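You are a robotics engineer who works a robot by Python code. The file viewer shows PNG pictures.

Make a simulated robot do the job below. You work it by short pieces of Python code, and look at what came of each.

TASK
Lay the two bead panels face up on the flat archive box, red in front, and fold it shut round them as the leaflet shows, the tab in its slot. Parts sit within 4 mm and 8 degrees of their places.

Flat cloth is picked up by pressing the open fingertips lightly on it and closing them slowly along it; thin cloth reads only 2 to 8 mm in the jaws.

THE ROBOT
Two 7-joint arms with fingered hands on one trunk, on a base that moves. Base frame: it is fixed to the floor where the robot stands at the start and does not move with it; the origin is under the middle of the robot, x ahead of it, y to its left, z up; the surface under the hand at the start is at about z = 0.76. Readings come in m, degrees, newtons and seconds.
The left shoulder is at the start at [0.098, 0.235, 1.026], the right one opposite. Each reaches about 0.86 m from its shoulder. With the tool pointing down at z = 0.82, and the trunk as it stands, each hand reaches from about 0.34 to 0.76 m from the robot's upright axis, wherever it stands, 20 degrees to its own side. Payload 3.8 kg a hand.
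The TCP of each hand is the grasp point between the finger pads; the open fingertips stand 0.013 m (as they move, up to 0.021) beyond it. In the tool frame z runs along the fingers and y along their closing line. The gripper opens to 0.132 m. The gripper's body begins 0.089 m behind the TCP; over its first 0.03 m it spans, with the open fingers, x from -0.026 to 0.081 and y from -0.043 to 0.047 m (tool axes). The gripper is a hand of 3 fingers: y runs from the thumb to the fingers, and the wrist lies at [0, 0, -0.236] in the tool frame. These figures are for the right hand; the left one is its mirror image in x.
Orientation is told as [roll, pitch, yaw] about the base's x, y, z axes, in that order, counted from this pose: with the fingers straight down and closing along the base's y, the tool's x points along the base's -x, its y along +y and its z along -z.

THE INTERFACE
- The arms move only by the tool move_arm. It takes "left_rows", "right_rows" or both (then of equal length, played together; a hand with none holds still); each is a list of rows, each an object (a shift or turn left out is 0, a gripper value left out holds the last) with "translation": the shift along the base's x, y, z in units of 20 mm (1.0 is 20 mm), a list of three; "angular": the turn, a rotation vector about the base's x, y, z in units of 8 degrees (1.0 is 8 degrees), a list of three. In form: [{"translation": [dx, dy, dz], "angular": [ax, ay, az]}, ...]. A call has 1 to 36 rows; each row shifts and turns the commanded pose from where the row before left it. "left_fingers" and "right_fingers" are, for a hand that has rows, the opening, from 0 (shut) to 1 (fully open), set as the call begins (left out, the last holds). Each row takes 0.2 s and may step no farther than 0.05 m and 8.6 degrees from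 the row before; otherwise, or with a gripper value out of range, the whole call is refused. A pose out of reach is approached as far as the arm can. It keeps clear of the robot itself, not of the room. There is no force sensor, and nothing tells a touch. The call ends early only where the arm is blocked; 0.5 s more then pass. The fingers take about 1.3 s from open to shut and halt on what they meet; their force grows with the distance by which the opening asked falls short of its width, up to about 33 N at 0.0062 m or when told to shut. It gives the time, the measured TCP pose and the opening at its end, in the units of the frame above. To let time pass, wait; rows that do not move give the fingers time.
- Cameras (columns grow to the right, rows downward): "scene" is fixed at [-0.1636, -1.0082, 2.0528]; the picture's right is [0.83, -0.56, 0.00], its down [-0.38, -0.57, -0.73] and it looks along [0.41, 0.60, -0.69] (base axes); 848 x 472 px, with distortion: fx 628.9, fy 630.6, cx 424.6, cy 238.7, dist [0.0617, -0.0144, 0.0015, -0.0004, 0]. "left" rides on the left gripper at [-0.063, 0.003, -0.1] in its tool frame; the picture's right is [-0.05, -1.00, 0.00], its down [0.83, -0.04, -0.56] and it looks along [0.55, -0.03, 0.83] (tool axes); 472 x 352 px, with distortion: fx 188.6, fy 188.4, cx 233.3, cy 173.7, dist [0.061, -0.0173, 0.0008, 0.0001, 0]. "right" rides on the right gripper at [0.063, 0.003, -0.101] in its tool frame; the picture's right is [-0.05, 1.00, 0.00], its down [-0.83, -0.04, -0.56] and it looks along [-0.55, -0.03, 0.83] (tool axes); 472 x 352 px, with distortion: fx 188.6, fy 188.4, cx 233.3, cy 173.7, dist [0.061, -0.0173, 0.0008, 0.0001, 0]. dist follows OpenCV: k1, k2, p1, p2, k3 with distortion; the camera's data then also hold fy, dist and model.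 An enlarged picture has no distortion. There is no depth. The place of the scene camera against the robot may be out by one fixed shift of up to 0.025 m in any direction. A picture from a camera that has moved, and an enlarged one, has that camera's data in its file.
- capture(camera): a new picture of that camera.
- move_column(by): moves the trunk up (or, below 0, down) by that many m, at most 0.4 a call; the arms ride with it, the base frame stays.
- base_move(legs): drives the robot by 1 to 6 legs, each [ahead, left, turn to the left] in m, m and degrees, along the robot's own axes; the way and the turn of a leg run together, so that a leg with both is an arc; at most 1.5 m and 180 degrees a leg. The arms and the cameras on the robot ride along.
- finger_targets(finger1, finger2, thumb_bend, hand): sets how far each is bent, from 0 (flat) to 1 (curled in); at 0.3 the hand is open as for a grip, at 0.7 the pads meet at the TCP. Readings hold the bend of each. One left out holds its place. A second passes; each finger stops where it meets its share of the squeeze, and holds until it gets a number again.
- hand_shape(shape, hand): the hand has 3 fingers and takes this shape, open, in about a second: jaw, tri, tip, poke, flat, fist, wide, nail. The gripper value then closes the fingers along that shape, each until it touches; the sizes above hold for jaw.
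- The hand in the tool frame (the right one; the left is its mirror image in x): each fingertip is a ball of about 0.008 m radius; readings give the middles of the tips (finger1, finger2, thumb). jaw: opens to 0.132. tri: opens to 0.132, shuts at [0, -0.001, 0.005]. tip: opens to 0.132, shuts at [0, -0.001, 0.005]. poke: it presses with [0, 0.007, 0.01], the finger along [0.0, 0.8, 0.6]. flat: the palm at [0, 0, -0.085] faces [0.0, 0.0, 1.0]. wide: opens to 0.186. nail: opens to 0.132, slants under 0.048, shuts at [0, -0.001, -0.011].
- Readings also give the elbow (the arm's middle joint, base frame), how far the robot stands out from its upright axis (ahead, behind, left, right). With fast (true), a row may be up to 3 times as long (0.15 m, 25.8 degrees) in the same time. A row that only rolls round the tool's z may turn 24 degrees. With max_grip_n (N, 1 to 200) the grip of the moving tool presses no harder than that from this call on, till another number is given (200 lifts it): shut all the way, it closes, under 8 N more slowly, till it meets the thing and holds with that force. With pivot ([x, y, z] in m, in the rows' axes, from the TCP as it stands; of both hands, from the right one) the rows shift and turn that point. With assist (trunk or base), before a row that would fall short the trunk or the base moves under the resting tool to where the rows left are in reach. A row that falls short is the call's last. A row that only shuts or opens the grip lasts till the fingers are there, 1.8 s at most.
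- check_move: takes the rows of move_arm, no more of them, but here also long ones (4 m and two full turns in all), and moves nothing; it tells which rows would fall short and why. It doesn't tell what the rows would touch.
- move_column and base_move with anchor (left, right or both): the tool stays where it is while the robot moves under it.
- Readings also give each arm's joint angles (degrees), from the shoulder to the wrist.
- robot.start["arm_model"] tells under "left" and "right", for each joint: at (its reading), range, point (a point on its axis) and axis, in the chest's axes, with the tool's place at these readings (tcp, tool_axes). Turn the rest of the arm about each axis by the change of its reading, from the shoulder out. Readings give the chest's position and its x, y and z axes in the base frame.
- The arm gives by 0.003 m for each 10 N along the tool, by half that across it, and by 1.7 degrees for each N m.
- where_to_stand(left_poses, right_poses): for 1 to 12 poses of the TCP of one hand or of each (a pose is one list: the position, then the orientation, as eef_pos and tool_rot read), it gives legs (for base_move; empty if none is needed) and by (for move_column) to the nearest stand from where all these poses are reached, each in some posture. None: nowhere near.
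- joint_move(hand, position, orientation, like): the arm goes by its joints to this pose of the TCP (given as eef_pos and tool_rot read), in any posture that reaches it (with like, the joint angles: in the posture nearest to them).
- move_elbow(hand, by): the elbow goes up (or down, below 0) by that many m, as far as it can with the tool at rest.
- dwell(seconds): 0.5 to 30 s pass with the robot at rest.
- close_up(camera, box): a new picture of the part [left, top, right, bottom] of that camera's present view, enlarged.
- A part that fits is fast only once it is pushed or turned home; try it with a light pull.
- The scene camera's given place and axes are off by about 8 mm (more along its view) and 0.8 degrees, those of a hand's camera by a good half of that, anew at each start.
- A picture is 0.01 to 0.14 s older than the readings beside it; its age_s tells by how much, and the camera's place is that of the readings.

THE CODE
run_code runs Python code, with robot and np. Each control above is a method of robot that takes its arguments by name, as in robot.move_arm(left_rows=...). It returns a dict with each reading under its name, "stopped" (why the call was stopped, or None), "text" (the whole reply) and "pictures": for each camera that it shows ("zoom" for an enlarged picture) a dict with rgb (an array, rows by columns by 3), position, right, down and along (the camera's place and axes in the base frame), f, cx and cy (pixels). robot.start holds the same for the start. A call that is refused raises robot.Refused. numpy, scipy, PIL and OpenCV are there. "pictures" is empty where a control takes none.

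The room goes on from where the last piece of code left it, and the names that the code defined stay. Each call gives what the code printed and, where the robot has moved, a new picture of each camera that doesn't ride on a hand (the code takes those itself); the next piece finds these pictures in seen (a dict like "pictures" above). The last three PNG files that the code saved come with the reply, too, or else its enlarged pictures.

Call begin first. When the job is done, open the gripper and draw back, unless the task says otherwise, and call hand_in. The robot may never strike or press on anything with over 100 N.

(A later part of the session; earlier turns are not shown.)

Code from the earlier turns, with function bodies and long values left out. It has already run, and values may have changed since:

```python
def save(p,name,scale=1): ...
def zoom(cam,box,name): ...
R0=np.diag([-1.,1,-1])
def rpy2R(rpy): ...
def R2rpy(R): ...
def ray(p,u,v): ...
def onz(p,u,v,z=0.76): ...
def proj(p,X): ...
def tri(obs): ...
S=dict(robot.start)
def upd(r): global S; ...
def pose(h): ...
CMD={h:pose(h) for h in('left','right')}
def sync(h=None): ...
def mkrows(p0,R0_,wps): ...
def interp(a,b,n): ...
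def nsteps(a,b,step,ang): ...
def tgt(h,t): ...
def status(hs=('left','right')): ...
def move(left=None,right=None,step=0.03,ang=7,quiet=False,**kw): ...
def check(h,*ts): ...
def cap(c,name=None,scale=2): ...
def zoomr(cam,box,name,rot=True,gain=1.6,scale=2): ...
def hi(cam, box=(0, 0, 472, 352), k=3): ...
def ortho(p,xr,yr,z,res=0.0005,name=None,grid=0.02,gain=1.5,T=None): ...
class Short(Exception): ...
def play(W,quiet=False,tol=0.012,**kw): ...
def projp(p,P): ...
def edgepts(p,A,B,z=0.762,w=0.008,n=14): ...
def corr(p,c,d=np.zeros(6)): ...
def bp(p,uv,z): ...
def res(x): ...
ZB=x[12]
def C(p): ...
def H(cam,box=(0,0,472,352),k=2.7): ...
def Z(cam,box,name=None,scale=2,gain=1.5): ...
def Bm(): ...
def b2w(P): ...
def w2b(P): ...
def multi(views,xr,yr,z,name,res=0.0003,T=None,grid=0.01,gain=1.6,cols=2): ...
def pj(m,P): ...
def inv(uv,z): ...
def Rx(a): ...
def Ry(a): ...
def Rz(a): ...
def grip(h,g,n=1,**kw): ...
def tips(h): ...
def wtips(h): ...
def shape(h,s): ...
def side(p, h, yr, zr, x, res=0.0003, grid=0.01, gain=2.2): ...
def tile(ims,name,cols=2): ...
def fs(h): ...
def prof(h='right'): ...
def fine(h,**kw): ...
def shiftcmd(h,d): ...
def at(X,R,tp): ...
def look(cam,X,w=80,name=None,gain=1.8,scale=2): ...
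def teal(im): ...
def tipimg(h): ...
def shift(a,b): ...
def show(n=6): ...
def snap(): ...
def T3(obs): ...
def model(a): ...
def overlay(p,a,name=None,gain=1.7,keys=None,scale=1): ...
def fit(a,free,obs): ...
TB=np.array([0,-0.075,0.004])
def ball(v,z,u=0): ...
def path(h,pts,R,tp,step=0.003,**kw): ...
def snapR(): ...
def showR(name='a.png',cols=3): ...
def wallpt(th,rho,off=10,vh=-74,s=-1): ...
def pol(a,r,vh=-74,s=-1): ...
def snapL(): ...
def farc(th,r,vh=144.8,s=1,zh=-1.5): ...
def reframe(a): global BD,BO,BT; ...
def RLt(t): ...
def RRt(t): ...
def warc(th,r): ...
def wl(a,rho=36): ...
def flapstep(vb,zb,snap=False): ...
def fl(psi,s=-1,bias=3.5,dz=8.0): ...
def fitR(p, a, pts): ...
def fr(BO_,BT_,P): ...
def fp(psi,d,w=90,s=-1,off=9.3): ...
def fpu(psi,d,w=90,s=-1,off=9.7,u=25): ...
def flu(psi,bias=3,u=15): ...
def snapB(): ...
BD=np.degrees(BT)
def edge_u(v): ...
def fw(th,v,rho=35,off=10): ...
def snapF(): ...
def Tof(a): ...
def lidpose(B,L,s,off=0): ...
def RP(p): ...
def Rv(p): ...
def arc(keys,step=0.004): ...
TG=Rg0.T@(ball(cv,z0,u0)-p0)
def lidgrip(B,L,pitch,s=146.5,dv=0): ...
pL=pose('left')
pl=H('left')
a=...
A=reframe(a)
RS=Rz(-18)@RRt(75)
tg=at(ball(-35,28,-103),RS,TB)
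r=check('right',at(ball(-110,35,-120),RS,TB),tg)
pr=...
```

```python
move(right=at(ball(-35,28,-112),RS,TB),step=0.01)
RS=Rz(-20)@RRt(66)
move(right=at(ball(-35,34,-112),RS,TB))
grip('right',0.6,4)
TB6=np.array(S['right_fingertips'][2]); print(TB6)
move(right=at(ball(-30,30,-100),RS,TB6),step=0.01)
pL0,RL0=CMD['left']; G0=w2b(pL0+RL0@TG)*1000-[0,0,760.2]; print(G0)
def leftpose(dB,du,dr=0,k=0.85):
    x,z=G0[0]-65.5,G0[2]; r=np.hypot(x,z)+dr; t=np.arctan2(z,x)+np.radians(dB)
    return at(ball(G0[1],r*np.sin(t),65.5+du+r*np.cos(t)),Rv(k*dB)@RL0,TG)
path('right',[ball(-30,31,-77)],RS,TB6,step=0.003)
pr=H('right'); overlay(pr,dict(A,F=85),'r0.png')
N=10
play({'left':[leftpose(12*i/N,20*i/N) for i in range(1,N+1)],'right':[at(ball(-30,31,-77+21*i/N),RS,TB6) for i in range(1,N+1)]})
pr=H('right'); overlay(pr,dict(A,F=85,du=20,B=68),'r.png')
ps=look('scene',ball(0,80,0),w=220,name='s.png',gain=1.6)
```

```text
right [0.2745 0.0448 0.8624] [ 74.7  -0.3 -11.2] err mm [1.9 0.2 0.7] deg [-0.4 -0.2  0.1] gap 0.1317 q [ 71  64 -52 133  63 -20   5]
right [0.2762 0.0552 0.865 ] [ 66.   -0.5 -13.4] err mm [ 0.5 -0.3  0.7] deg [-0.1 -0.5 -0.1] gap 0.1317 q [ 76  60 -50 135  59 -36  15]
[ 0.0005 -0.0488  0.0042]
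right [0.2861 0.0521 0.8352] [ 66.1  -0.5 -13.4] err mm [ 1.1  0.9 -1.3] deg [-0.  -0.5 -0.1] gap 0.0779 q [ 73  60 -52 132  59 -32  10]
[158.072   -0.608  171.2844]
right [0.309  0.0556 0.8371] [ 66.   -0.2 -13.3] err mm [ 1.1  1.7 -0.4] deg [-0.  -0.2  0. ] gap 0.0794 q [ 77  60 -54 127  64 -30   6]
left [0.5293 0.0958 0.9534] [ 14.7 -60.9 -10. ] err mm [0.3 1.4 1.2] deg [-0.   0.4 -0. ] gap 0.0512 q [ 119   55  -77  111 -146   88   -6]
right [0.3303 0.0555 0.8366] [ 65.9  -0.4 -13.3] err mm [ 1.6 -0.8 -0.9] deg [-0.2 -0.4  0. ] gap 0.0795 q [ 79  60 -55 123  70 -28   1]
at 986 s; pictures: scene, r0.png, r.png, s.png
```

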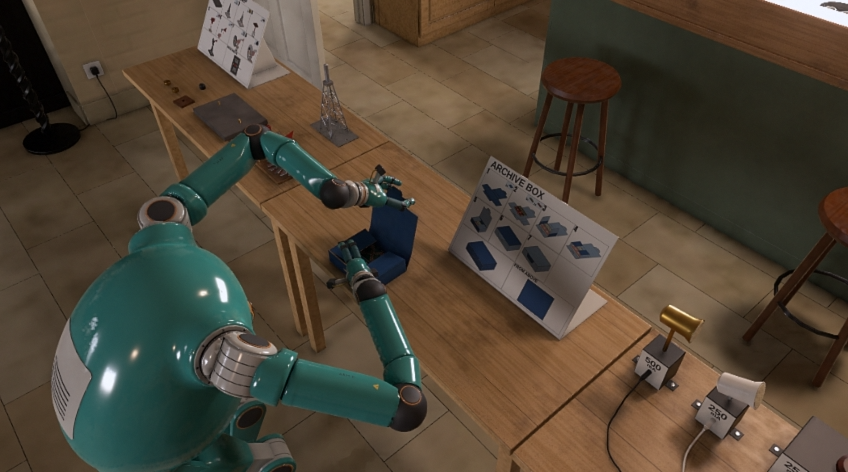

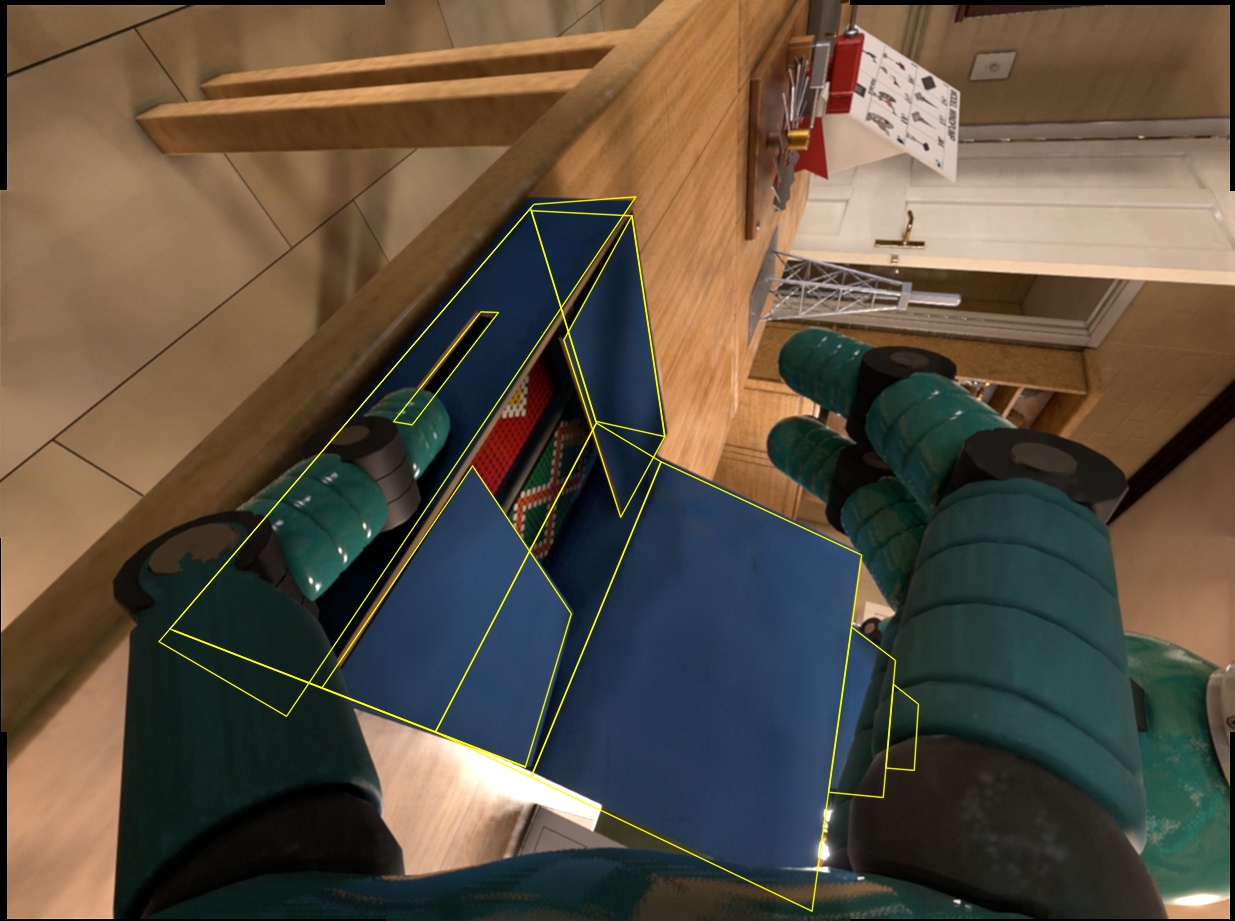

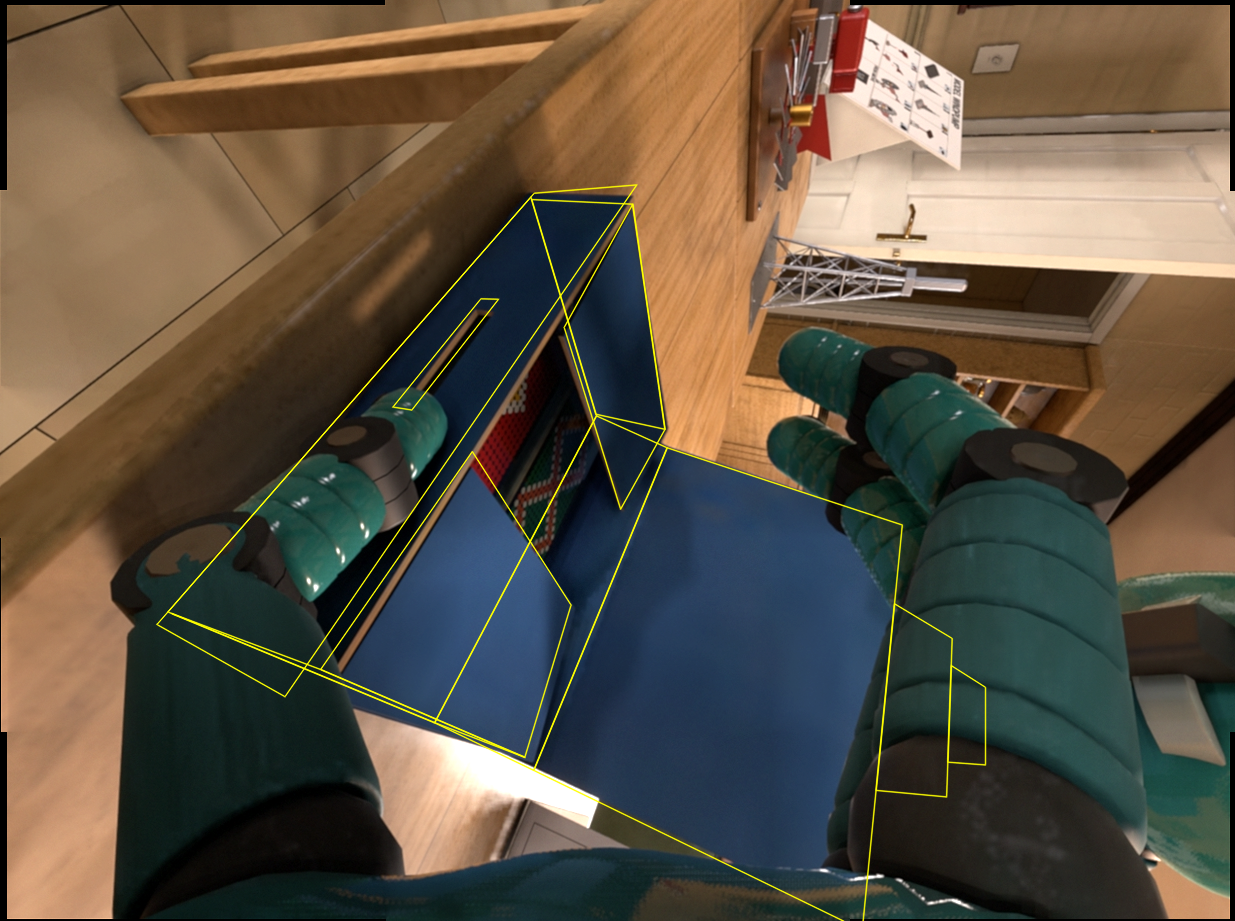

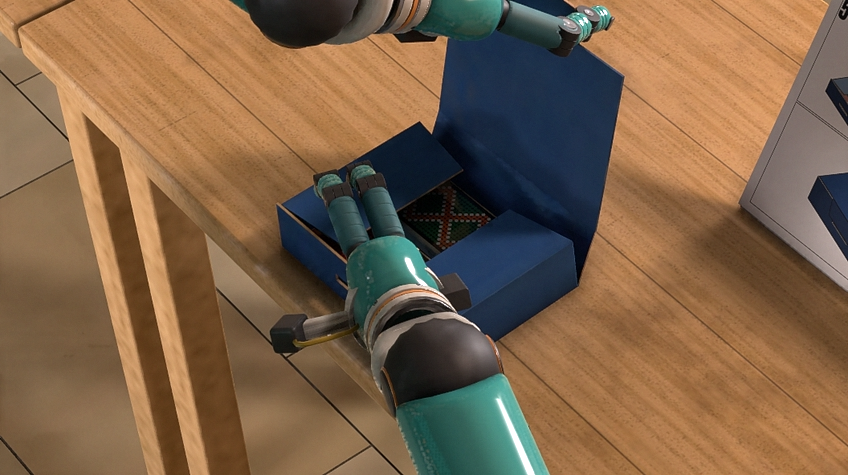

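```python
def lp2(f): # f 0..1
    dB=12+22*f; du=21+19*f
    return leftpose(dB,du,0,k=(0.85*12+0.7*22*f)/dB)
r=check('left',*[lp2(f) for f in (0.25,0.5,0.75,1)])
if 'every row' in r['text']:
    N=16
    play({'left':[lp2(i/N) for i in range(1,N+1)],'right':[at(ball(-30,31,-56+19*i/N),RS,TB6) for i in range(1,N+1)]})
    pr=H('right'); overlay(pr,dict(A,F=90,du=40,B=90),'r.png')
    pl=H('left'); overlay(pl,dict(A,F=90,du=40,B=90),'l.png')
    ps=look('scene',ball(0,80,30),w=220,name='s.png',gain=1.6)
```

```text
every row is in reach
left fingertips at the last pose, as now bent (base frame): [[0.479, 0.115, 0.978], [0.473, 0.118, 0.955], [0.481, 0.049, 0.957]]
left [0.4746 0.0885 0.963 ] [ 31.4 -75.3 -25.6] err mm [1.  0.6 0.6] deg [-0.2  0.2 -0. ] gap 0.0511 q [ 124   54  -91  126 -162  100   11]
right [0.349  0.0596 0.8373] [ 65.9  -0.4 -13.3] err mm [ 1.4  1.1 -0.2] deg [-0.2 -0.4  0. ] gap 0.0795 q [ 81  59 -57 119  75 -27  -4]
at 989 s; pictures: scene, r.png, l.png, s.png
```

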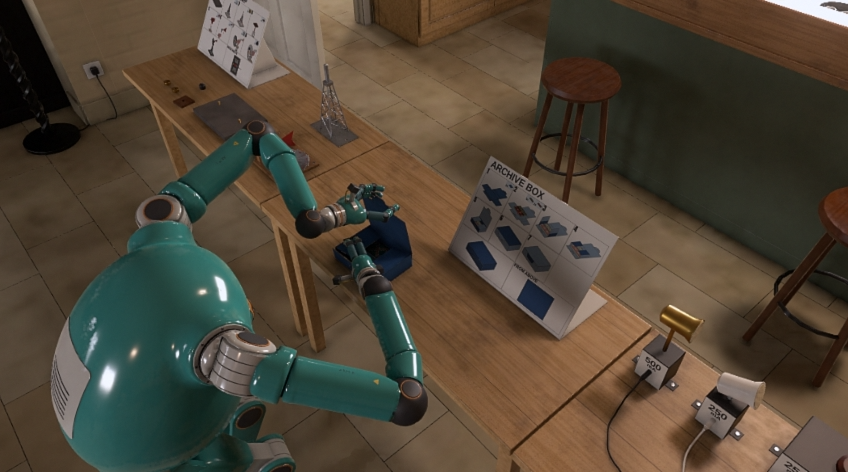

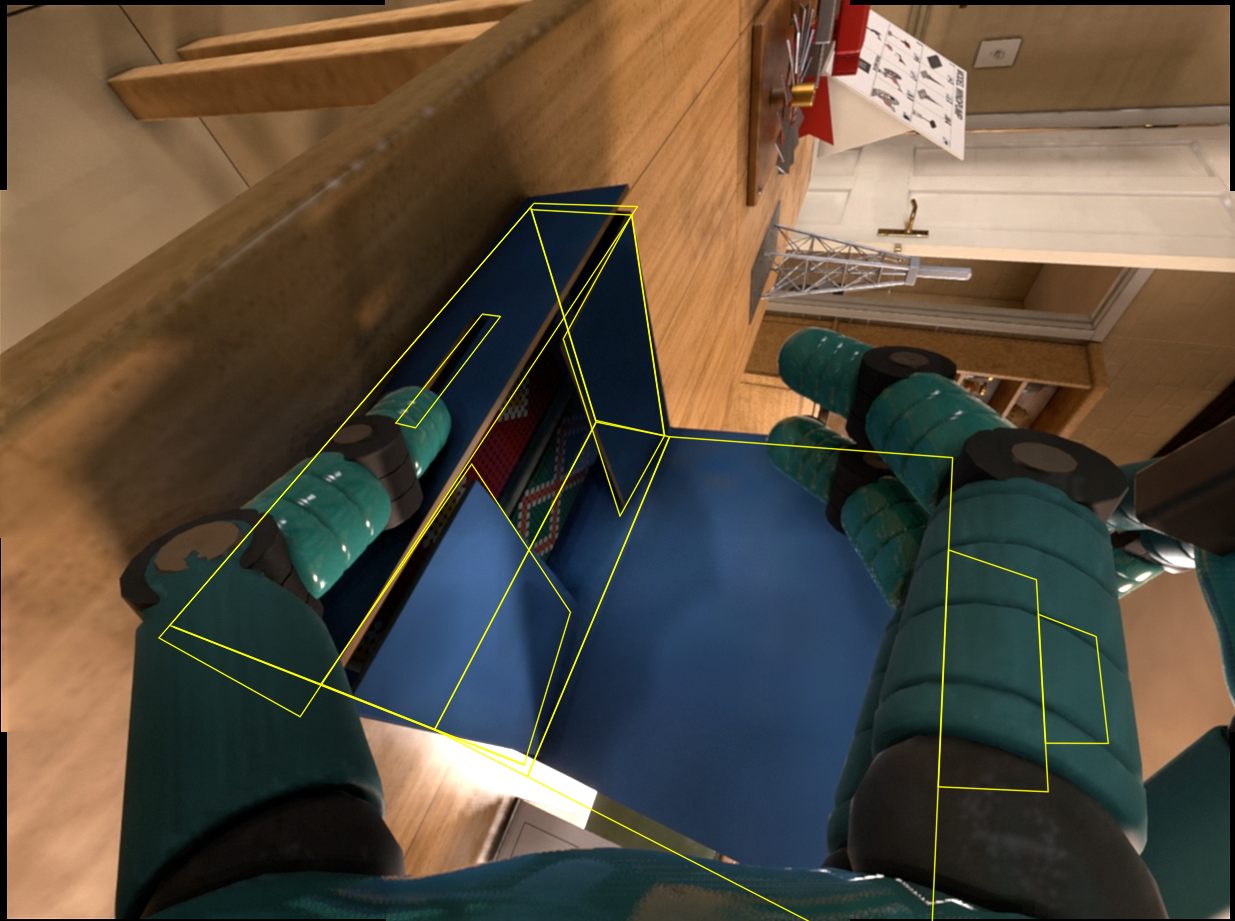

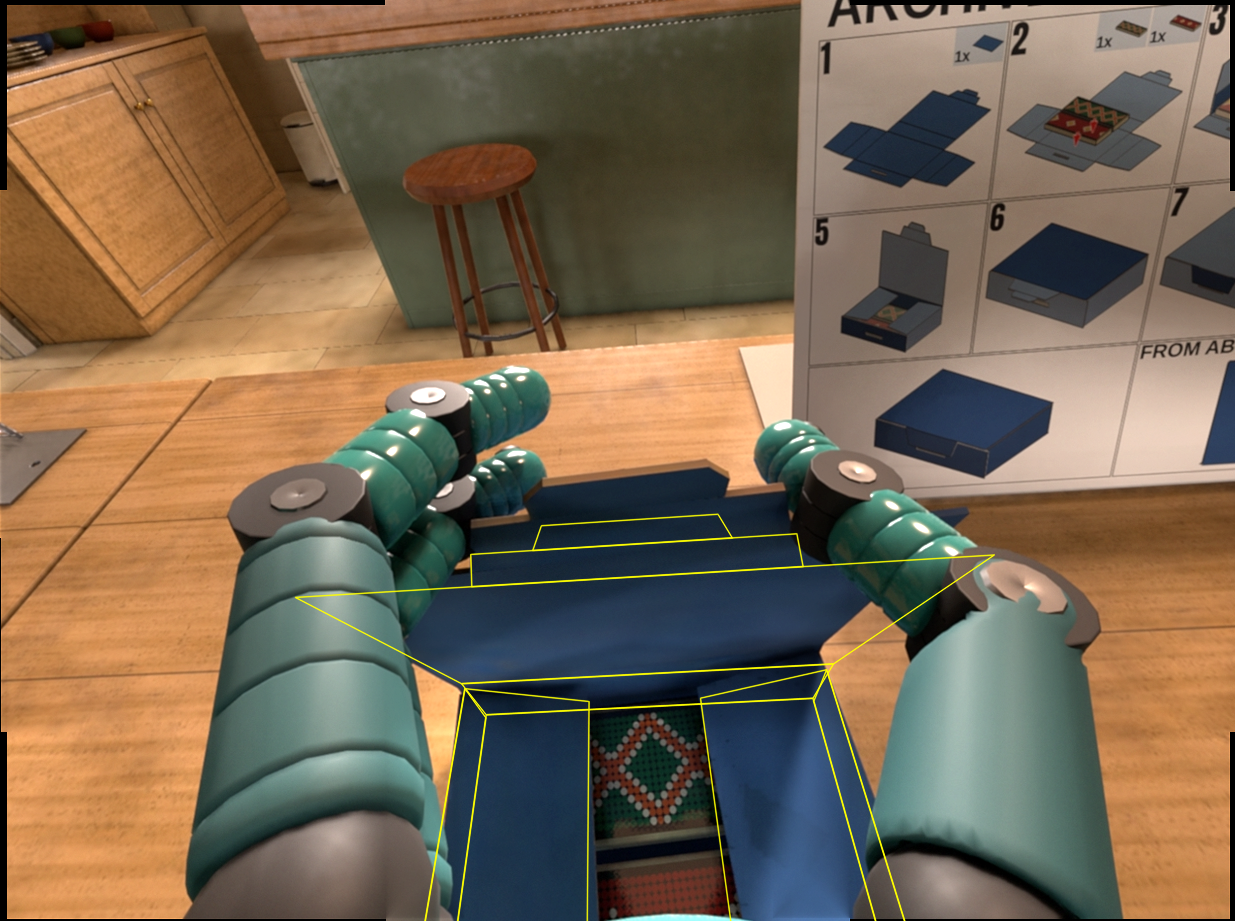

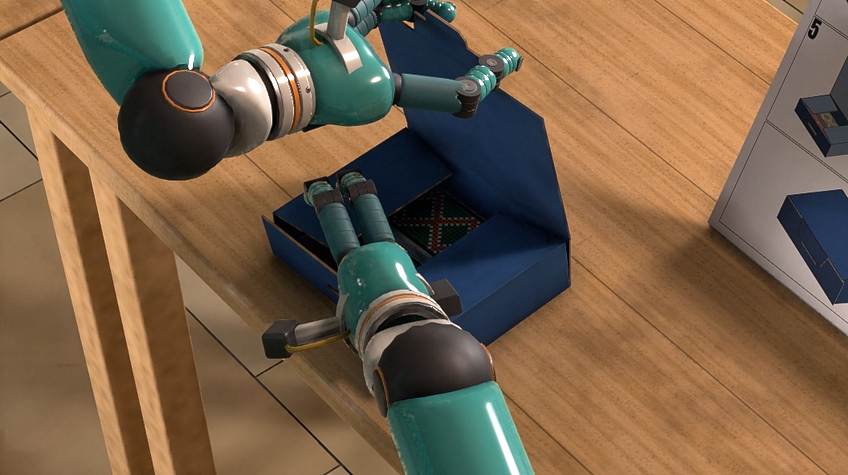

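```python
tg=leftpose(39.5,42,0.5,k=(0.85*12+0.7*22)/39.5)
r=check('left',tg)
if 'every row' in r['text']:
    move(left=tg,right=at(ball(-30,31,-35),RS,TB6),step=0.004)
    upd(robot.dwell(seconds=15))
    pr=H('right'); overlay(pr,dict(A,F=90,du=43,B=90,lid=16),'r.png')
    pl=H('left'); overlay(pl,dict(A,F=90,du=43,B=90,lid=16),'l.png')
    ps=look('scene',ball(-60,40,80),w=110,name='s.png',gain=2.2)
```

```text
every row is in reach
left fingertips at the last pose, as now bent (base frame): [[0.462, 0.113, 0.976], [0.457, 0.117, 0.953], [0.464, 0.047, 0.955]]
left [0.4576 0.0839 0.9619] [ 31.6 -75.5 -25.8] err mm [ 0.5 -2.   1.8] deg [-0.3 -0.  -0.1] gap 0.0553 q [ 131   52 -100  128 -158  101   19]
right [0.3506 0.0586 0.8378] [ 65.9  -0.5 -13.3] err mm [ 1.  -0.1  0.3] deg [-0.2 -0.5  0. ] gap 0.0799 q [ 81  58 -57 118  76 -26  -6]
at 1006 s; pictures: scene, r.png, l.png, s.png
```

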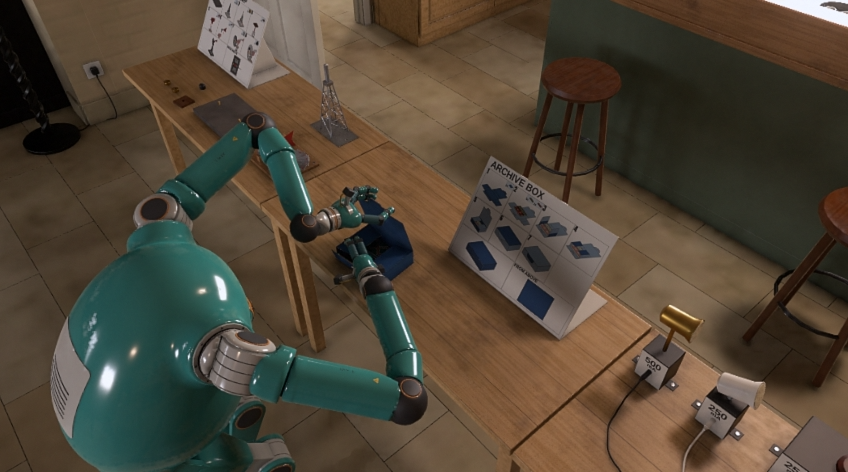

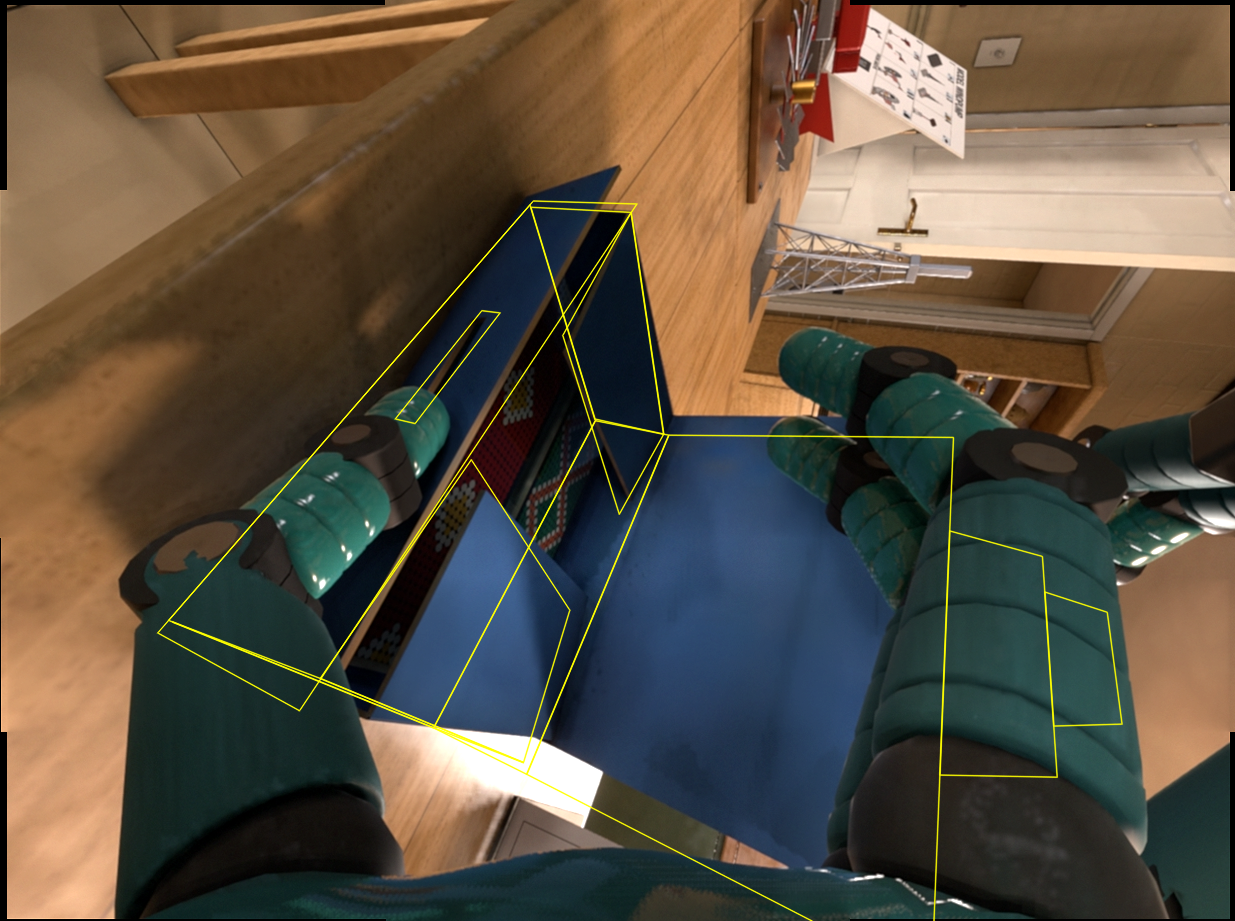

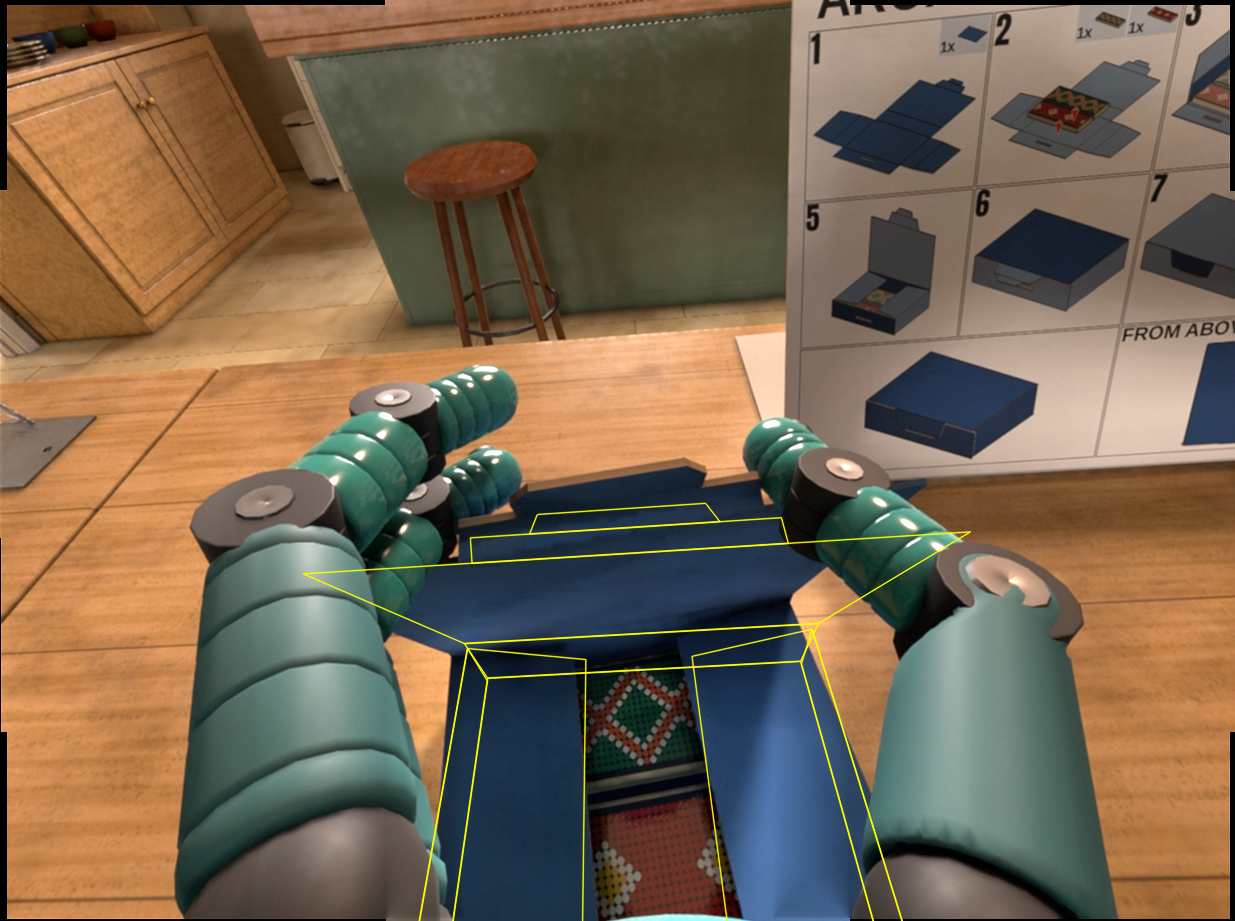

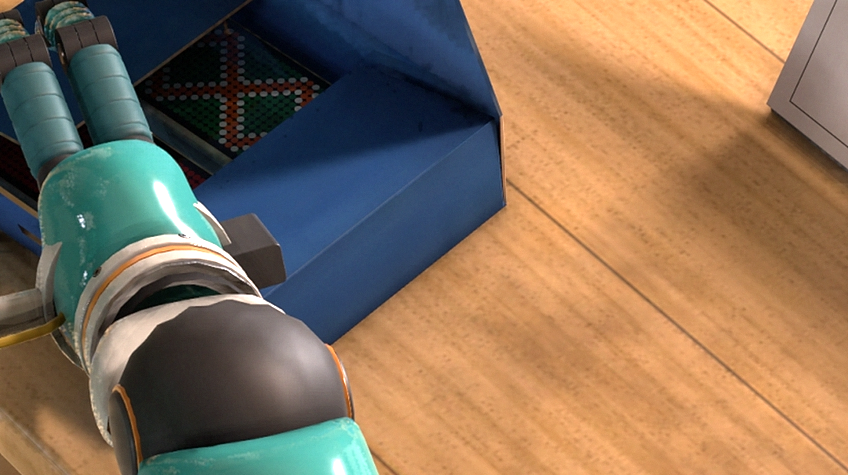

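```python
w=[]
for dB in np.linspace(37,4,16):
    w.append(leftpose(dB,45,0.5,k=min(0.85,(0.85*12+0.7*22)/dB) if dB<=12 else (0.85*12+0.7*(min(dB,34)-12))/dB))
play({'left':w})
path('right',[ball(-32,32,-62),ball(-100,40,-85)],RS,TB6,step=0.008)
pr=H('right'); overlay(pr,dict(A,F=67,du=45,B=62,lid=8),'r.png')
pl=H('left'); overlay(pl,dict(A,F=67,du=45,B=62,lid=8),'l.png')
print(S['left_finger_gap'],S['left_bend'],S['left_fingertips'])
```

```text
left [0.5795 0.099  0.9432] [ 11.7 -54.5  -7.3] err mm [-0.3 -1.3  1.6] deg [0.1 0.2 0.1] gap 0.0554 q [ 132   54  -94   96 -131   71   -7]
right [ 0.3079 -0.0186  0.846 ] [ 65.9  -0.5 -13.3] err mm [-0.2 -2.  -0.5] deg [-0.2 -0.5  0. ] gap 0.0799 q [ 74  76 -53 130  89 -22 -15]
0.0553 [0.53, 0.53, 0.53] [[-0.0114, 0.0352, 0.0056], [0.0119, 0.0364, 0.0055], [0.0008, -0.0369, 0.0036]]
at 1013 s; pictures: scene, r.png, l.png
```

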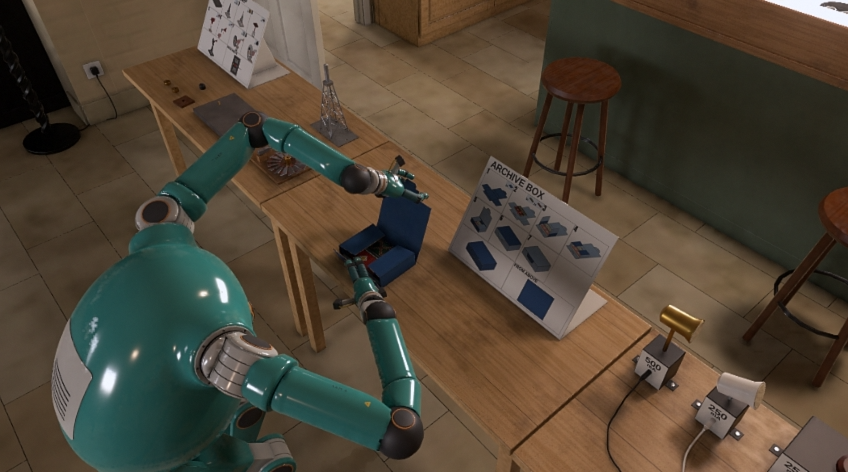

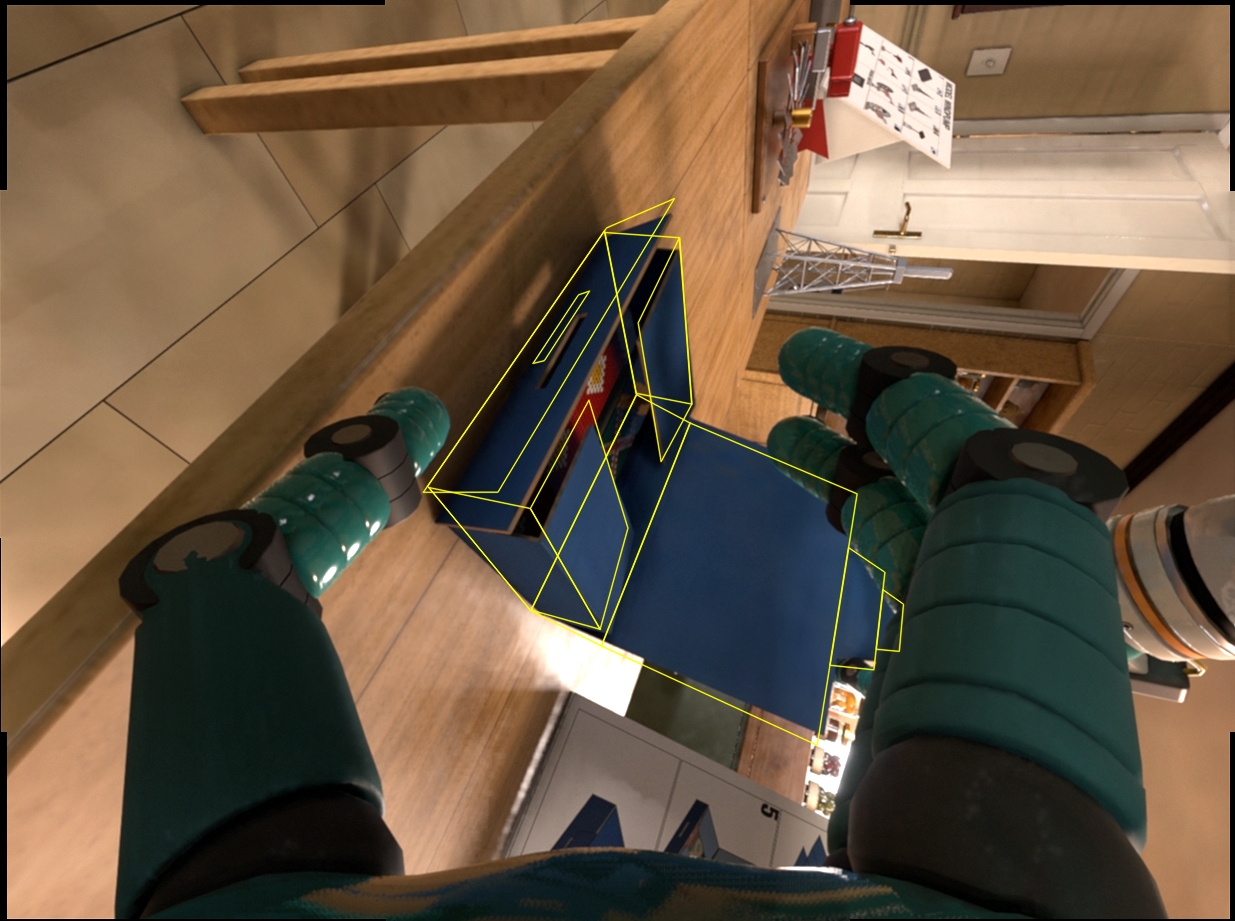

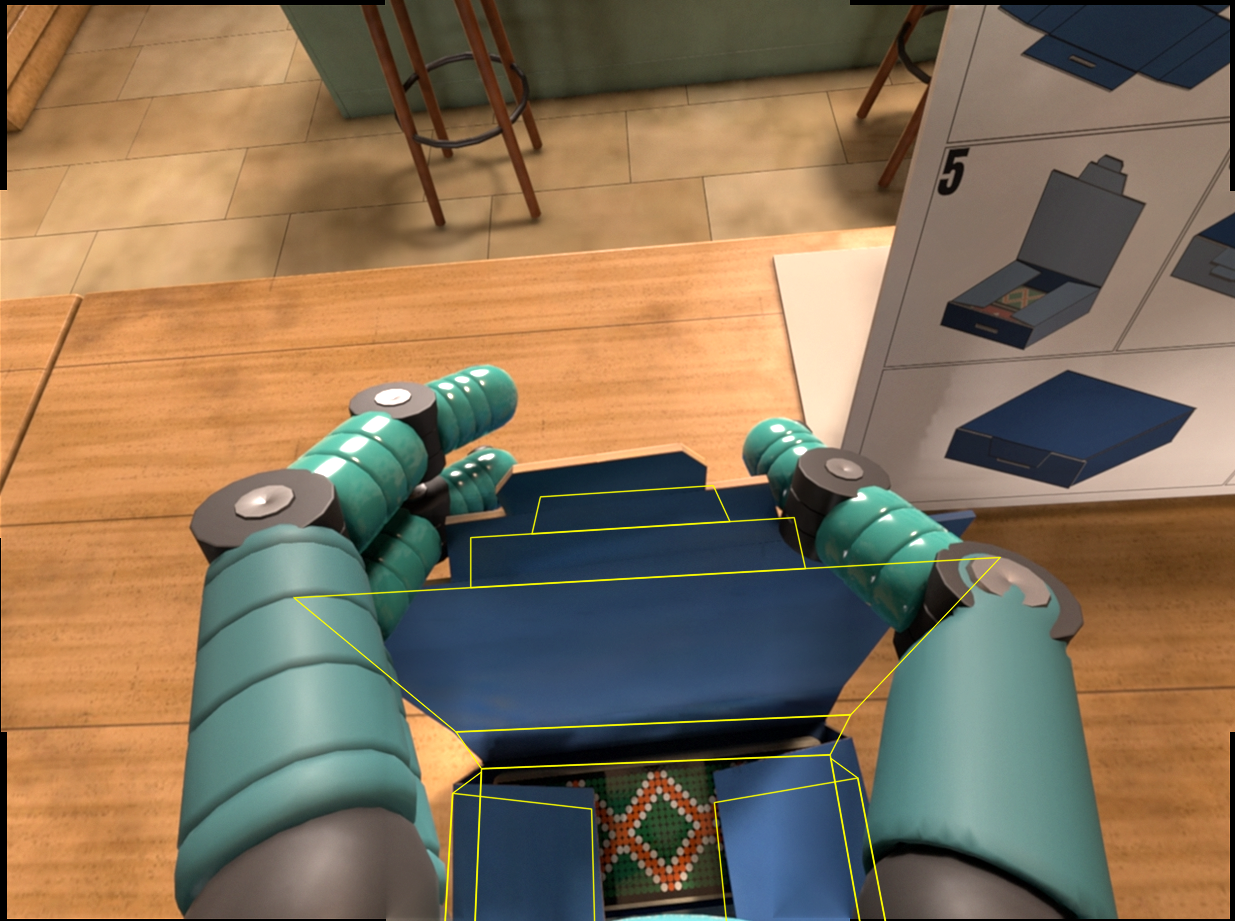

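```python
grip('left',0.8,4)
p,R=CMD['left']
move(left=(p+ball(0,45,20)-ball(0,0,0),R),step=0.008)
p,R=CMD['left']
move(left=(p+ball(0,30,-70)-ball(0,0,0),R),step=0.02)
grip('left',1.0,2)
move(right=at(ball(-170,75,-30),RRt(70),TB6))
grip('right',1.0,3)
pr=H('right'); overlay(pr,dict(A,F=75,du=55,B=62,lid=4),'r.png')
pl=H('left'); overlay(pl,dict(A,F=75,du=55,B=62,lid=4),'l.png')
```

```text
left [0.5992 0.1016 0.9879] [ 11.8 -54.5  -7.3] err mm [-0.5 -1.   1.3] deg [0.2 0.2 0.2] gap 0.1033 q [ 135   53  -92   90 -126   70  -14]
left [0.5302 0.095  1.0176] [ 11.8 -54.5  -7.2] err mm [0.  0.5 1. ] deg [0.2 0.2 0.3] gap 0.1033 q [ 140   57  -90  104 -123   79   -8]
right [ 0.3662 -0.084   0.8826] [70.2 -0.4  7. ] err mm [ 0.5 -1.5  0.1] deg [ 0.2 -0.4  0.3] gap 0.0799 q [ 72  67 -33  99 136 -62 -68]
at 1021 s; pictures: scene, r.png, l.png
```

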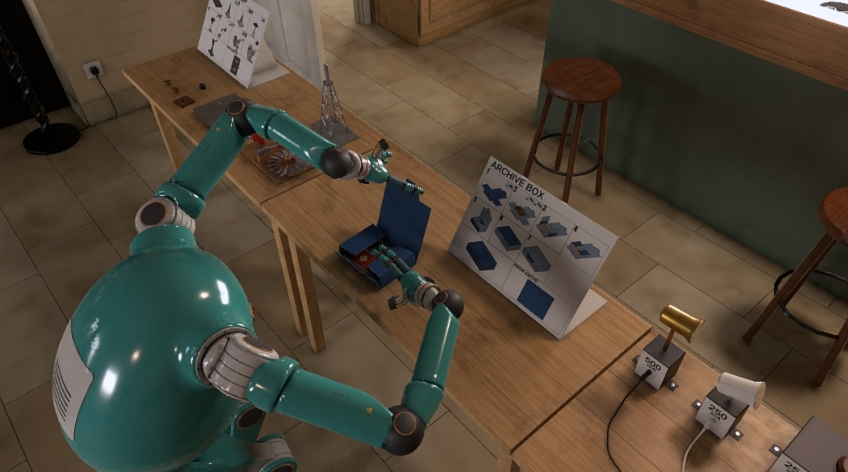

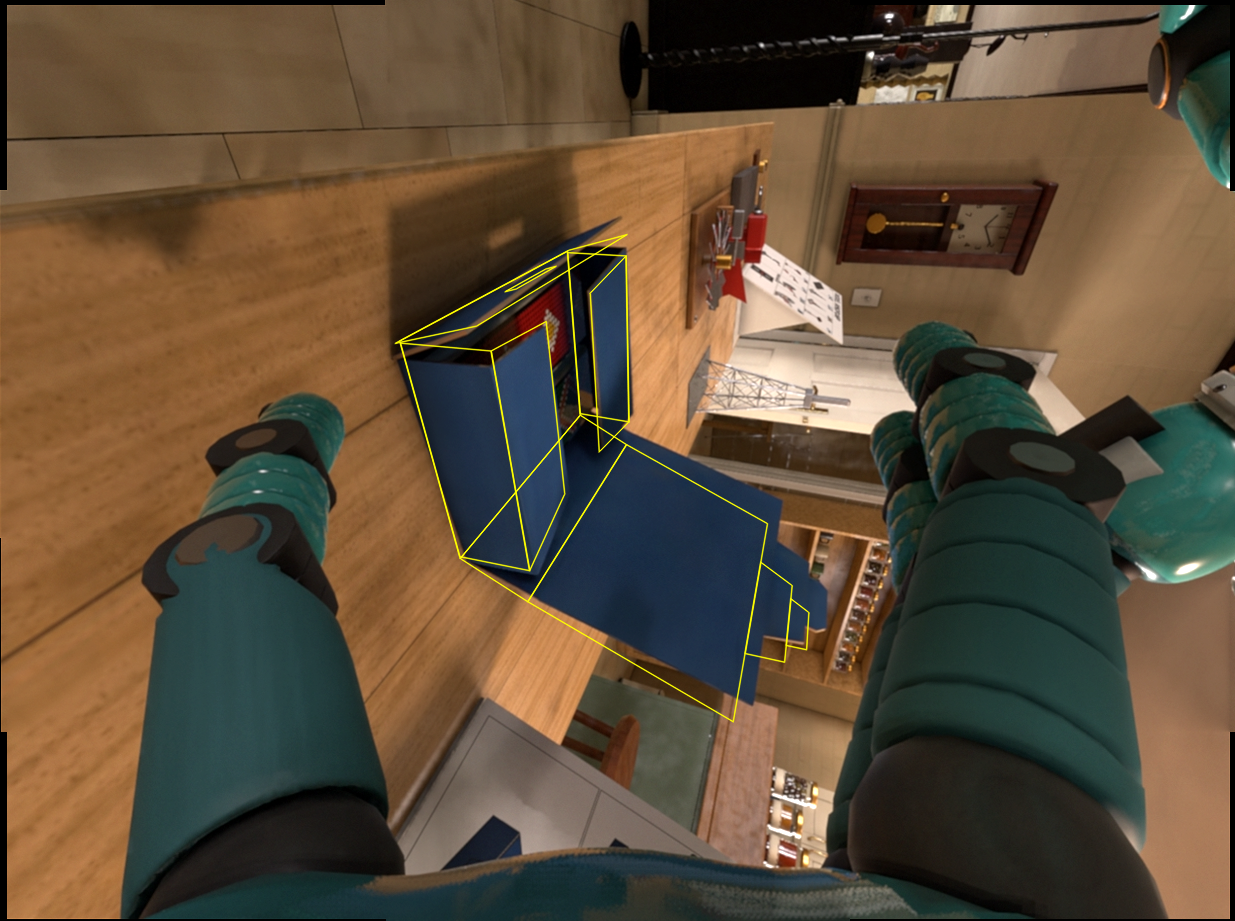

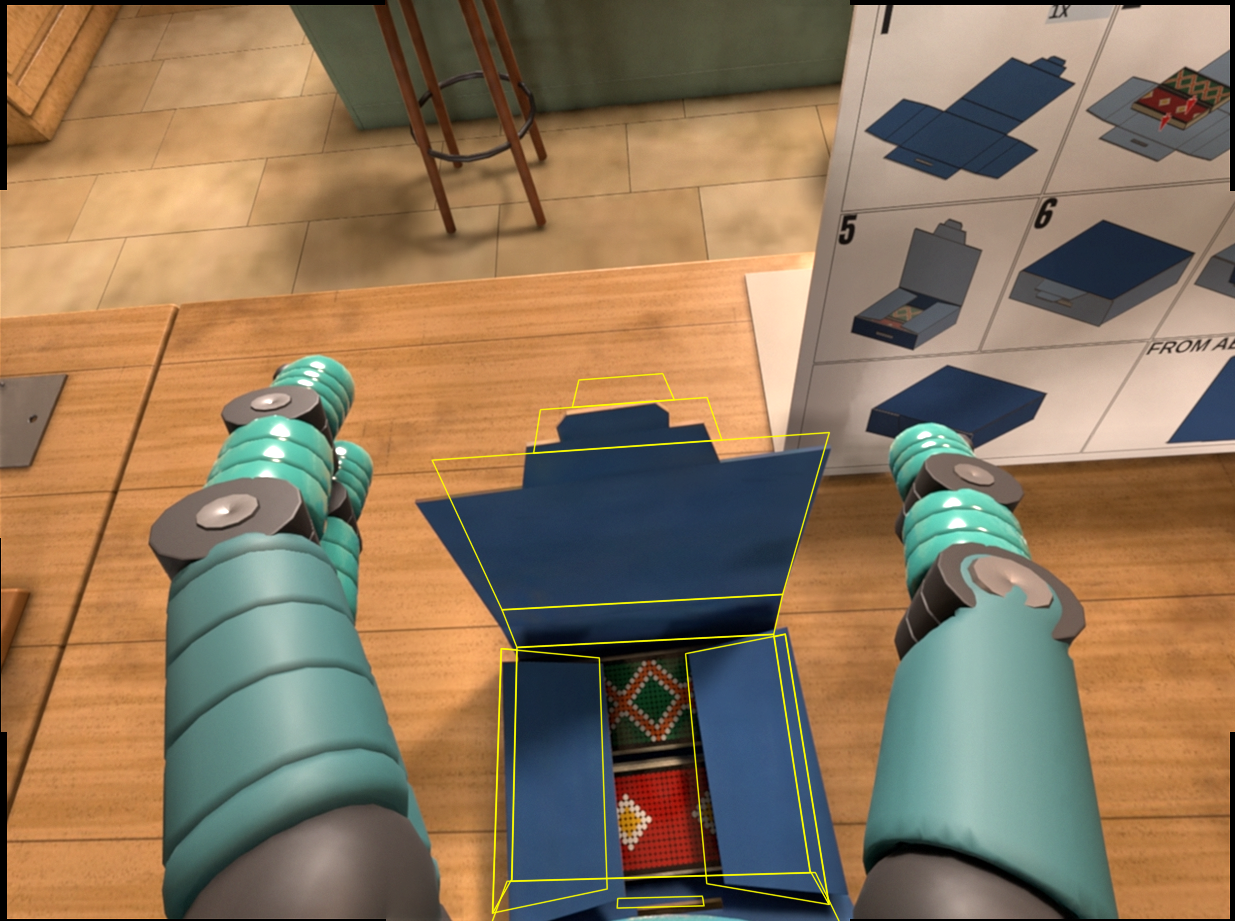

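```python
a=fit(dict(A,du=55,B=62,lid=8,lip=0,F=70),['du','dv','yaw','B','lid','F','lip','Rw','Lw','Rf','Lf'],[(pr,'Rw',0,(399,362)),(pr,'Rw',3,(490,365)),(pr,'Rf',3,(549,326)),(pr,'Lw',3,(626,248)),(pr,'Lf',3,(590,290)),(pr,'Rw',2,(537,575)),(pr,'Rw',1,(465,563)),(pr,'lid',2,(754,704)),(pr,'lid',3,(782,499)),(pr,'F',3,(621,218)),
 (pl,'lid',3,(416,503)),(pl,'lid',2,(829,449)),(pl,'Lw',2,(503,662)),(pl,'Rw',2,(788,628)),(pl,'Lf',2,(603,660)),(pl,'Rf',2,(686,653)),(pl,'lip',3,(527,447)),(pl,'lip',2,(706,424))])
A=reframe(a); RV=Rz(BD)@R0
move(left=(ball(0,250,0),RP(25)))
move(left=(ball(0,130,-20),RP(25)))
pl1=H('left'); overlay(pl1,A,'l.png')
```

```text
{'du': 54.5, 'dv': -3.2, 'yaw': 3.1, 'Rw': 94.5, 'Rf': 86.1, 'Lw': 92.7, 'Lf': 86.4, 'F': 67.7, 'B': 70.6, 'lid': -0.0, 'lip': 0.7} res [-7 -4 -6  1  0  1 -4  2 -1  3 -6 -1 -4 -2 -5  3 -2  3 -1  1 -3  0  2  4
 -1 -5 -6 -1 -3  1 -1 -1 -1  0 -4  1]
frame [0.4312 0.0803] 9.7773610674549 moved [ 9.5399 10.9969] 3.499999999999997
left [0.4315 0.0789 1.0112] [  0.  -24.8   9.8] err mm [ 0.3 -1.4  1. ] deg [-0.   0.2  0. ] gap 0.1319 q [144  56 -82  98 -88  92  -8]
left [0.4109 0.0769 0.8913] [ -0.1 -24.9   9.6] err mm [-0.6 -0.   1.1] deg [-0.1  0.1 -0.2] gap 0.1319 q [135  56 -87 111 -98  84   4]
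at 1024 s; pictures: scene, l.png
```

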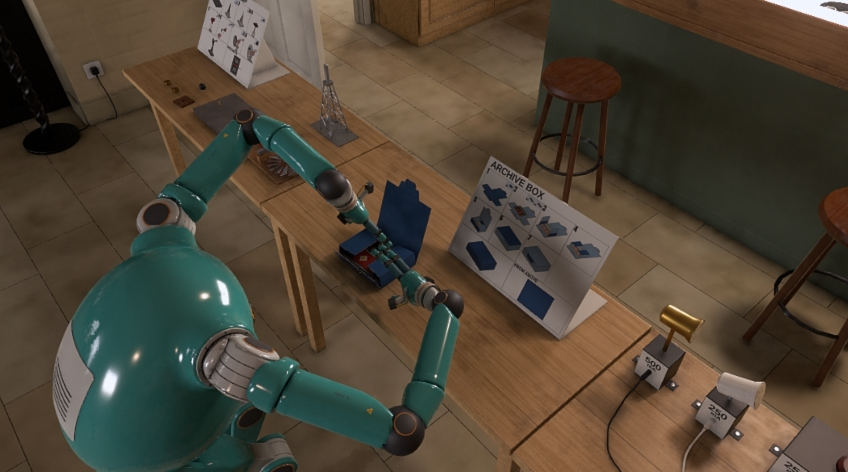

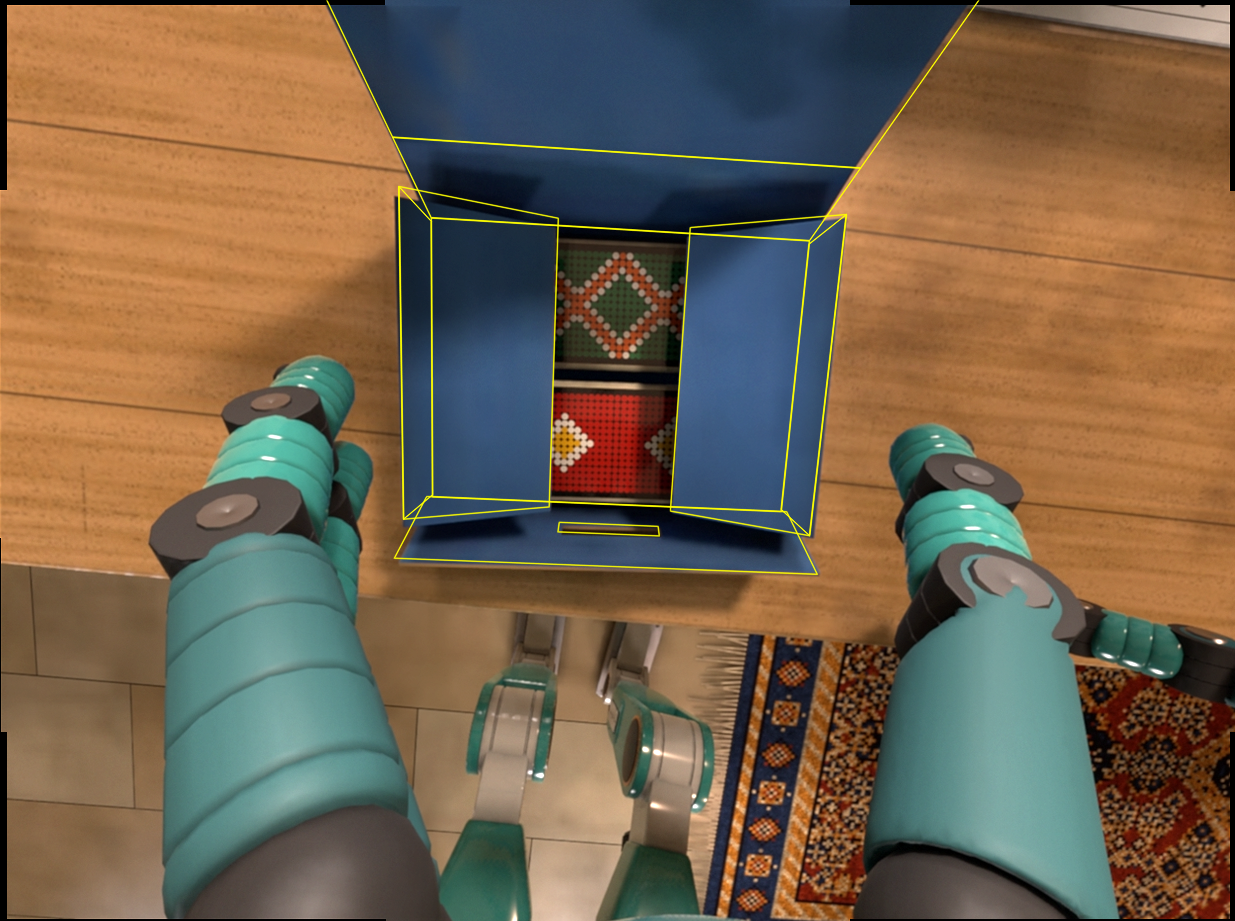

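```python
a1=fit(A,['du','dv','yaw','Lw','Rw','Lf','Rf','F'],[(pl1,'Lw',2,(395,196)),(pl1,'Rw',2,(845,219)),(pl1,'Lf',2,(558,226)),(pl1,'Rf',2,(689,233)),(pl1,'Lw',3,(404,527)),(pl1,'Rw',3,(813,538)),(pl1,'Lf',3,(550,514)),(pl1,'Rf',3,(672,513)),(pl1,'F',3,(396,562)),(pl1,'F',2,(817,574))])
print(w2b(pl1['position']))
pz=look('left',ball(0,20,0),w=200,name='z.png',gain=2.2)
ortho(pz,(-0.085,0.085),(-0.11,0.11),ZB+0.0135,res=0.0002,name='t.png',T=Tof(a1),grid=0.01,gain=2.2)
```

```text
{'du': -2.4, 'dv': 0.4, 'yaw': 0.7, 'Rw': 93.0, 'Rf': 89.5, 'Lw': 93.2, 'Lf': 86.3, 'F': 69.8, 'B': 70.6, 'lid': -0.0, 'lip': 0.7} res [ 1  0  0 -1 -2  0  0  1  1  0 -1  1  0 -1  0  1 -1  1  2  0]
[-0.0022  0.0079  1.0087]
at 1024 s; pictures: z.png, t.png
```

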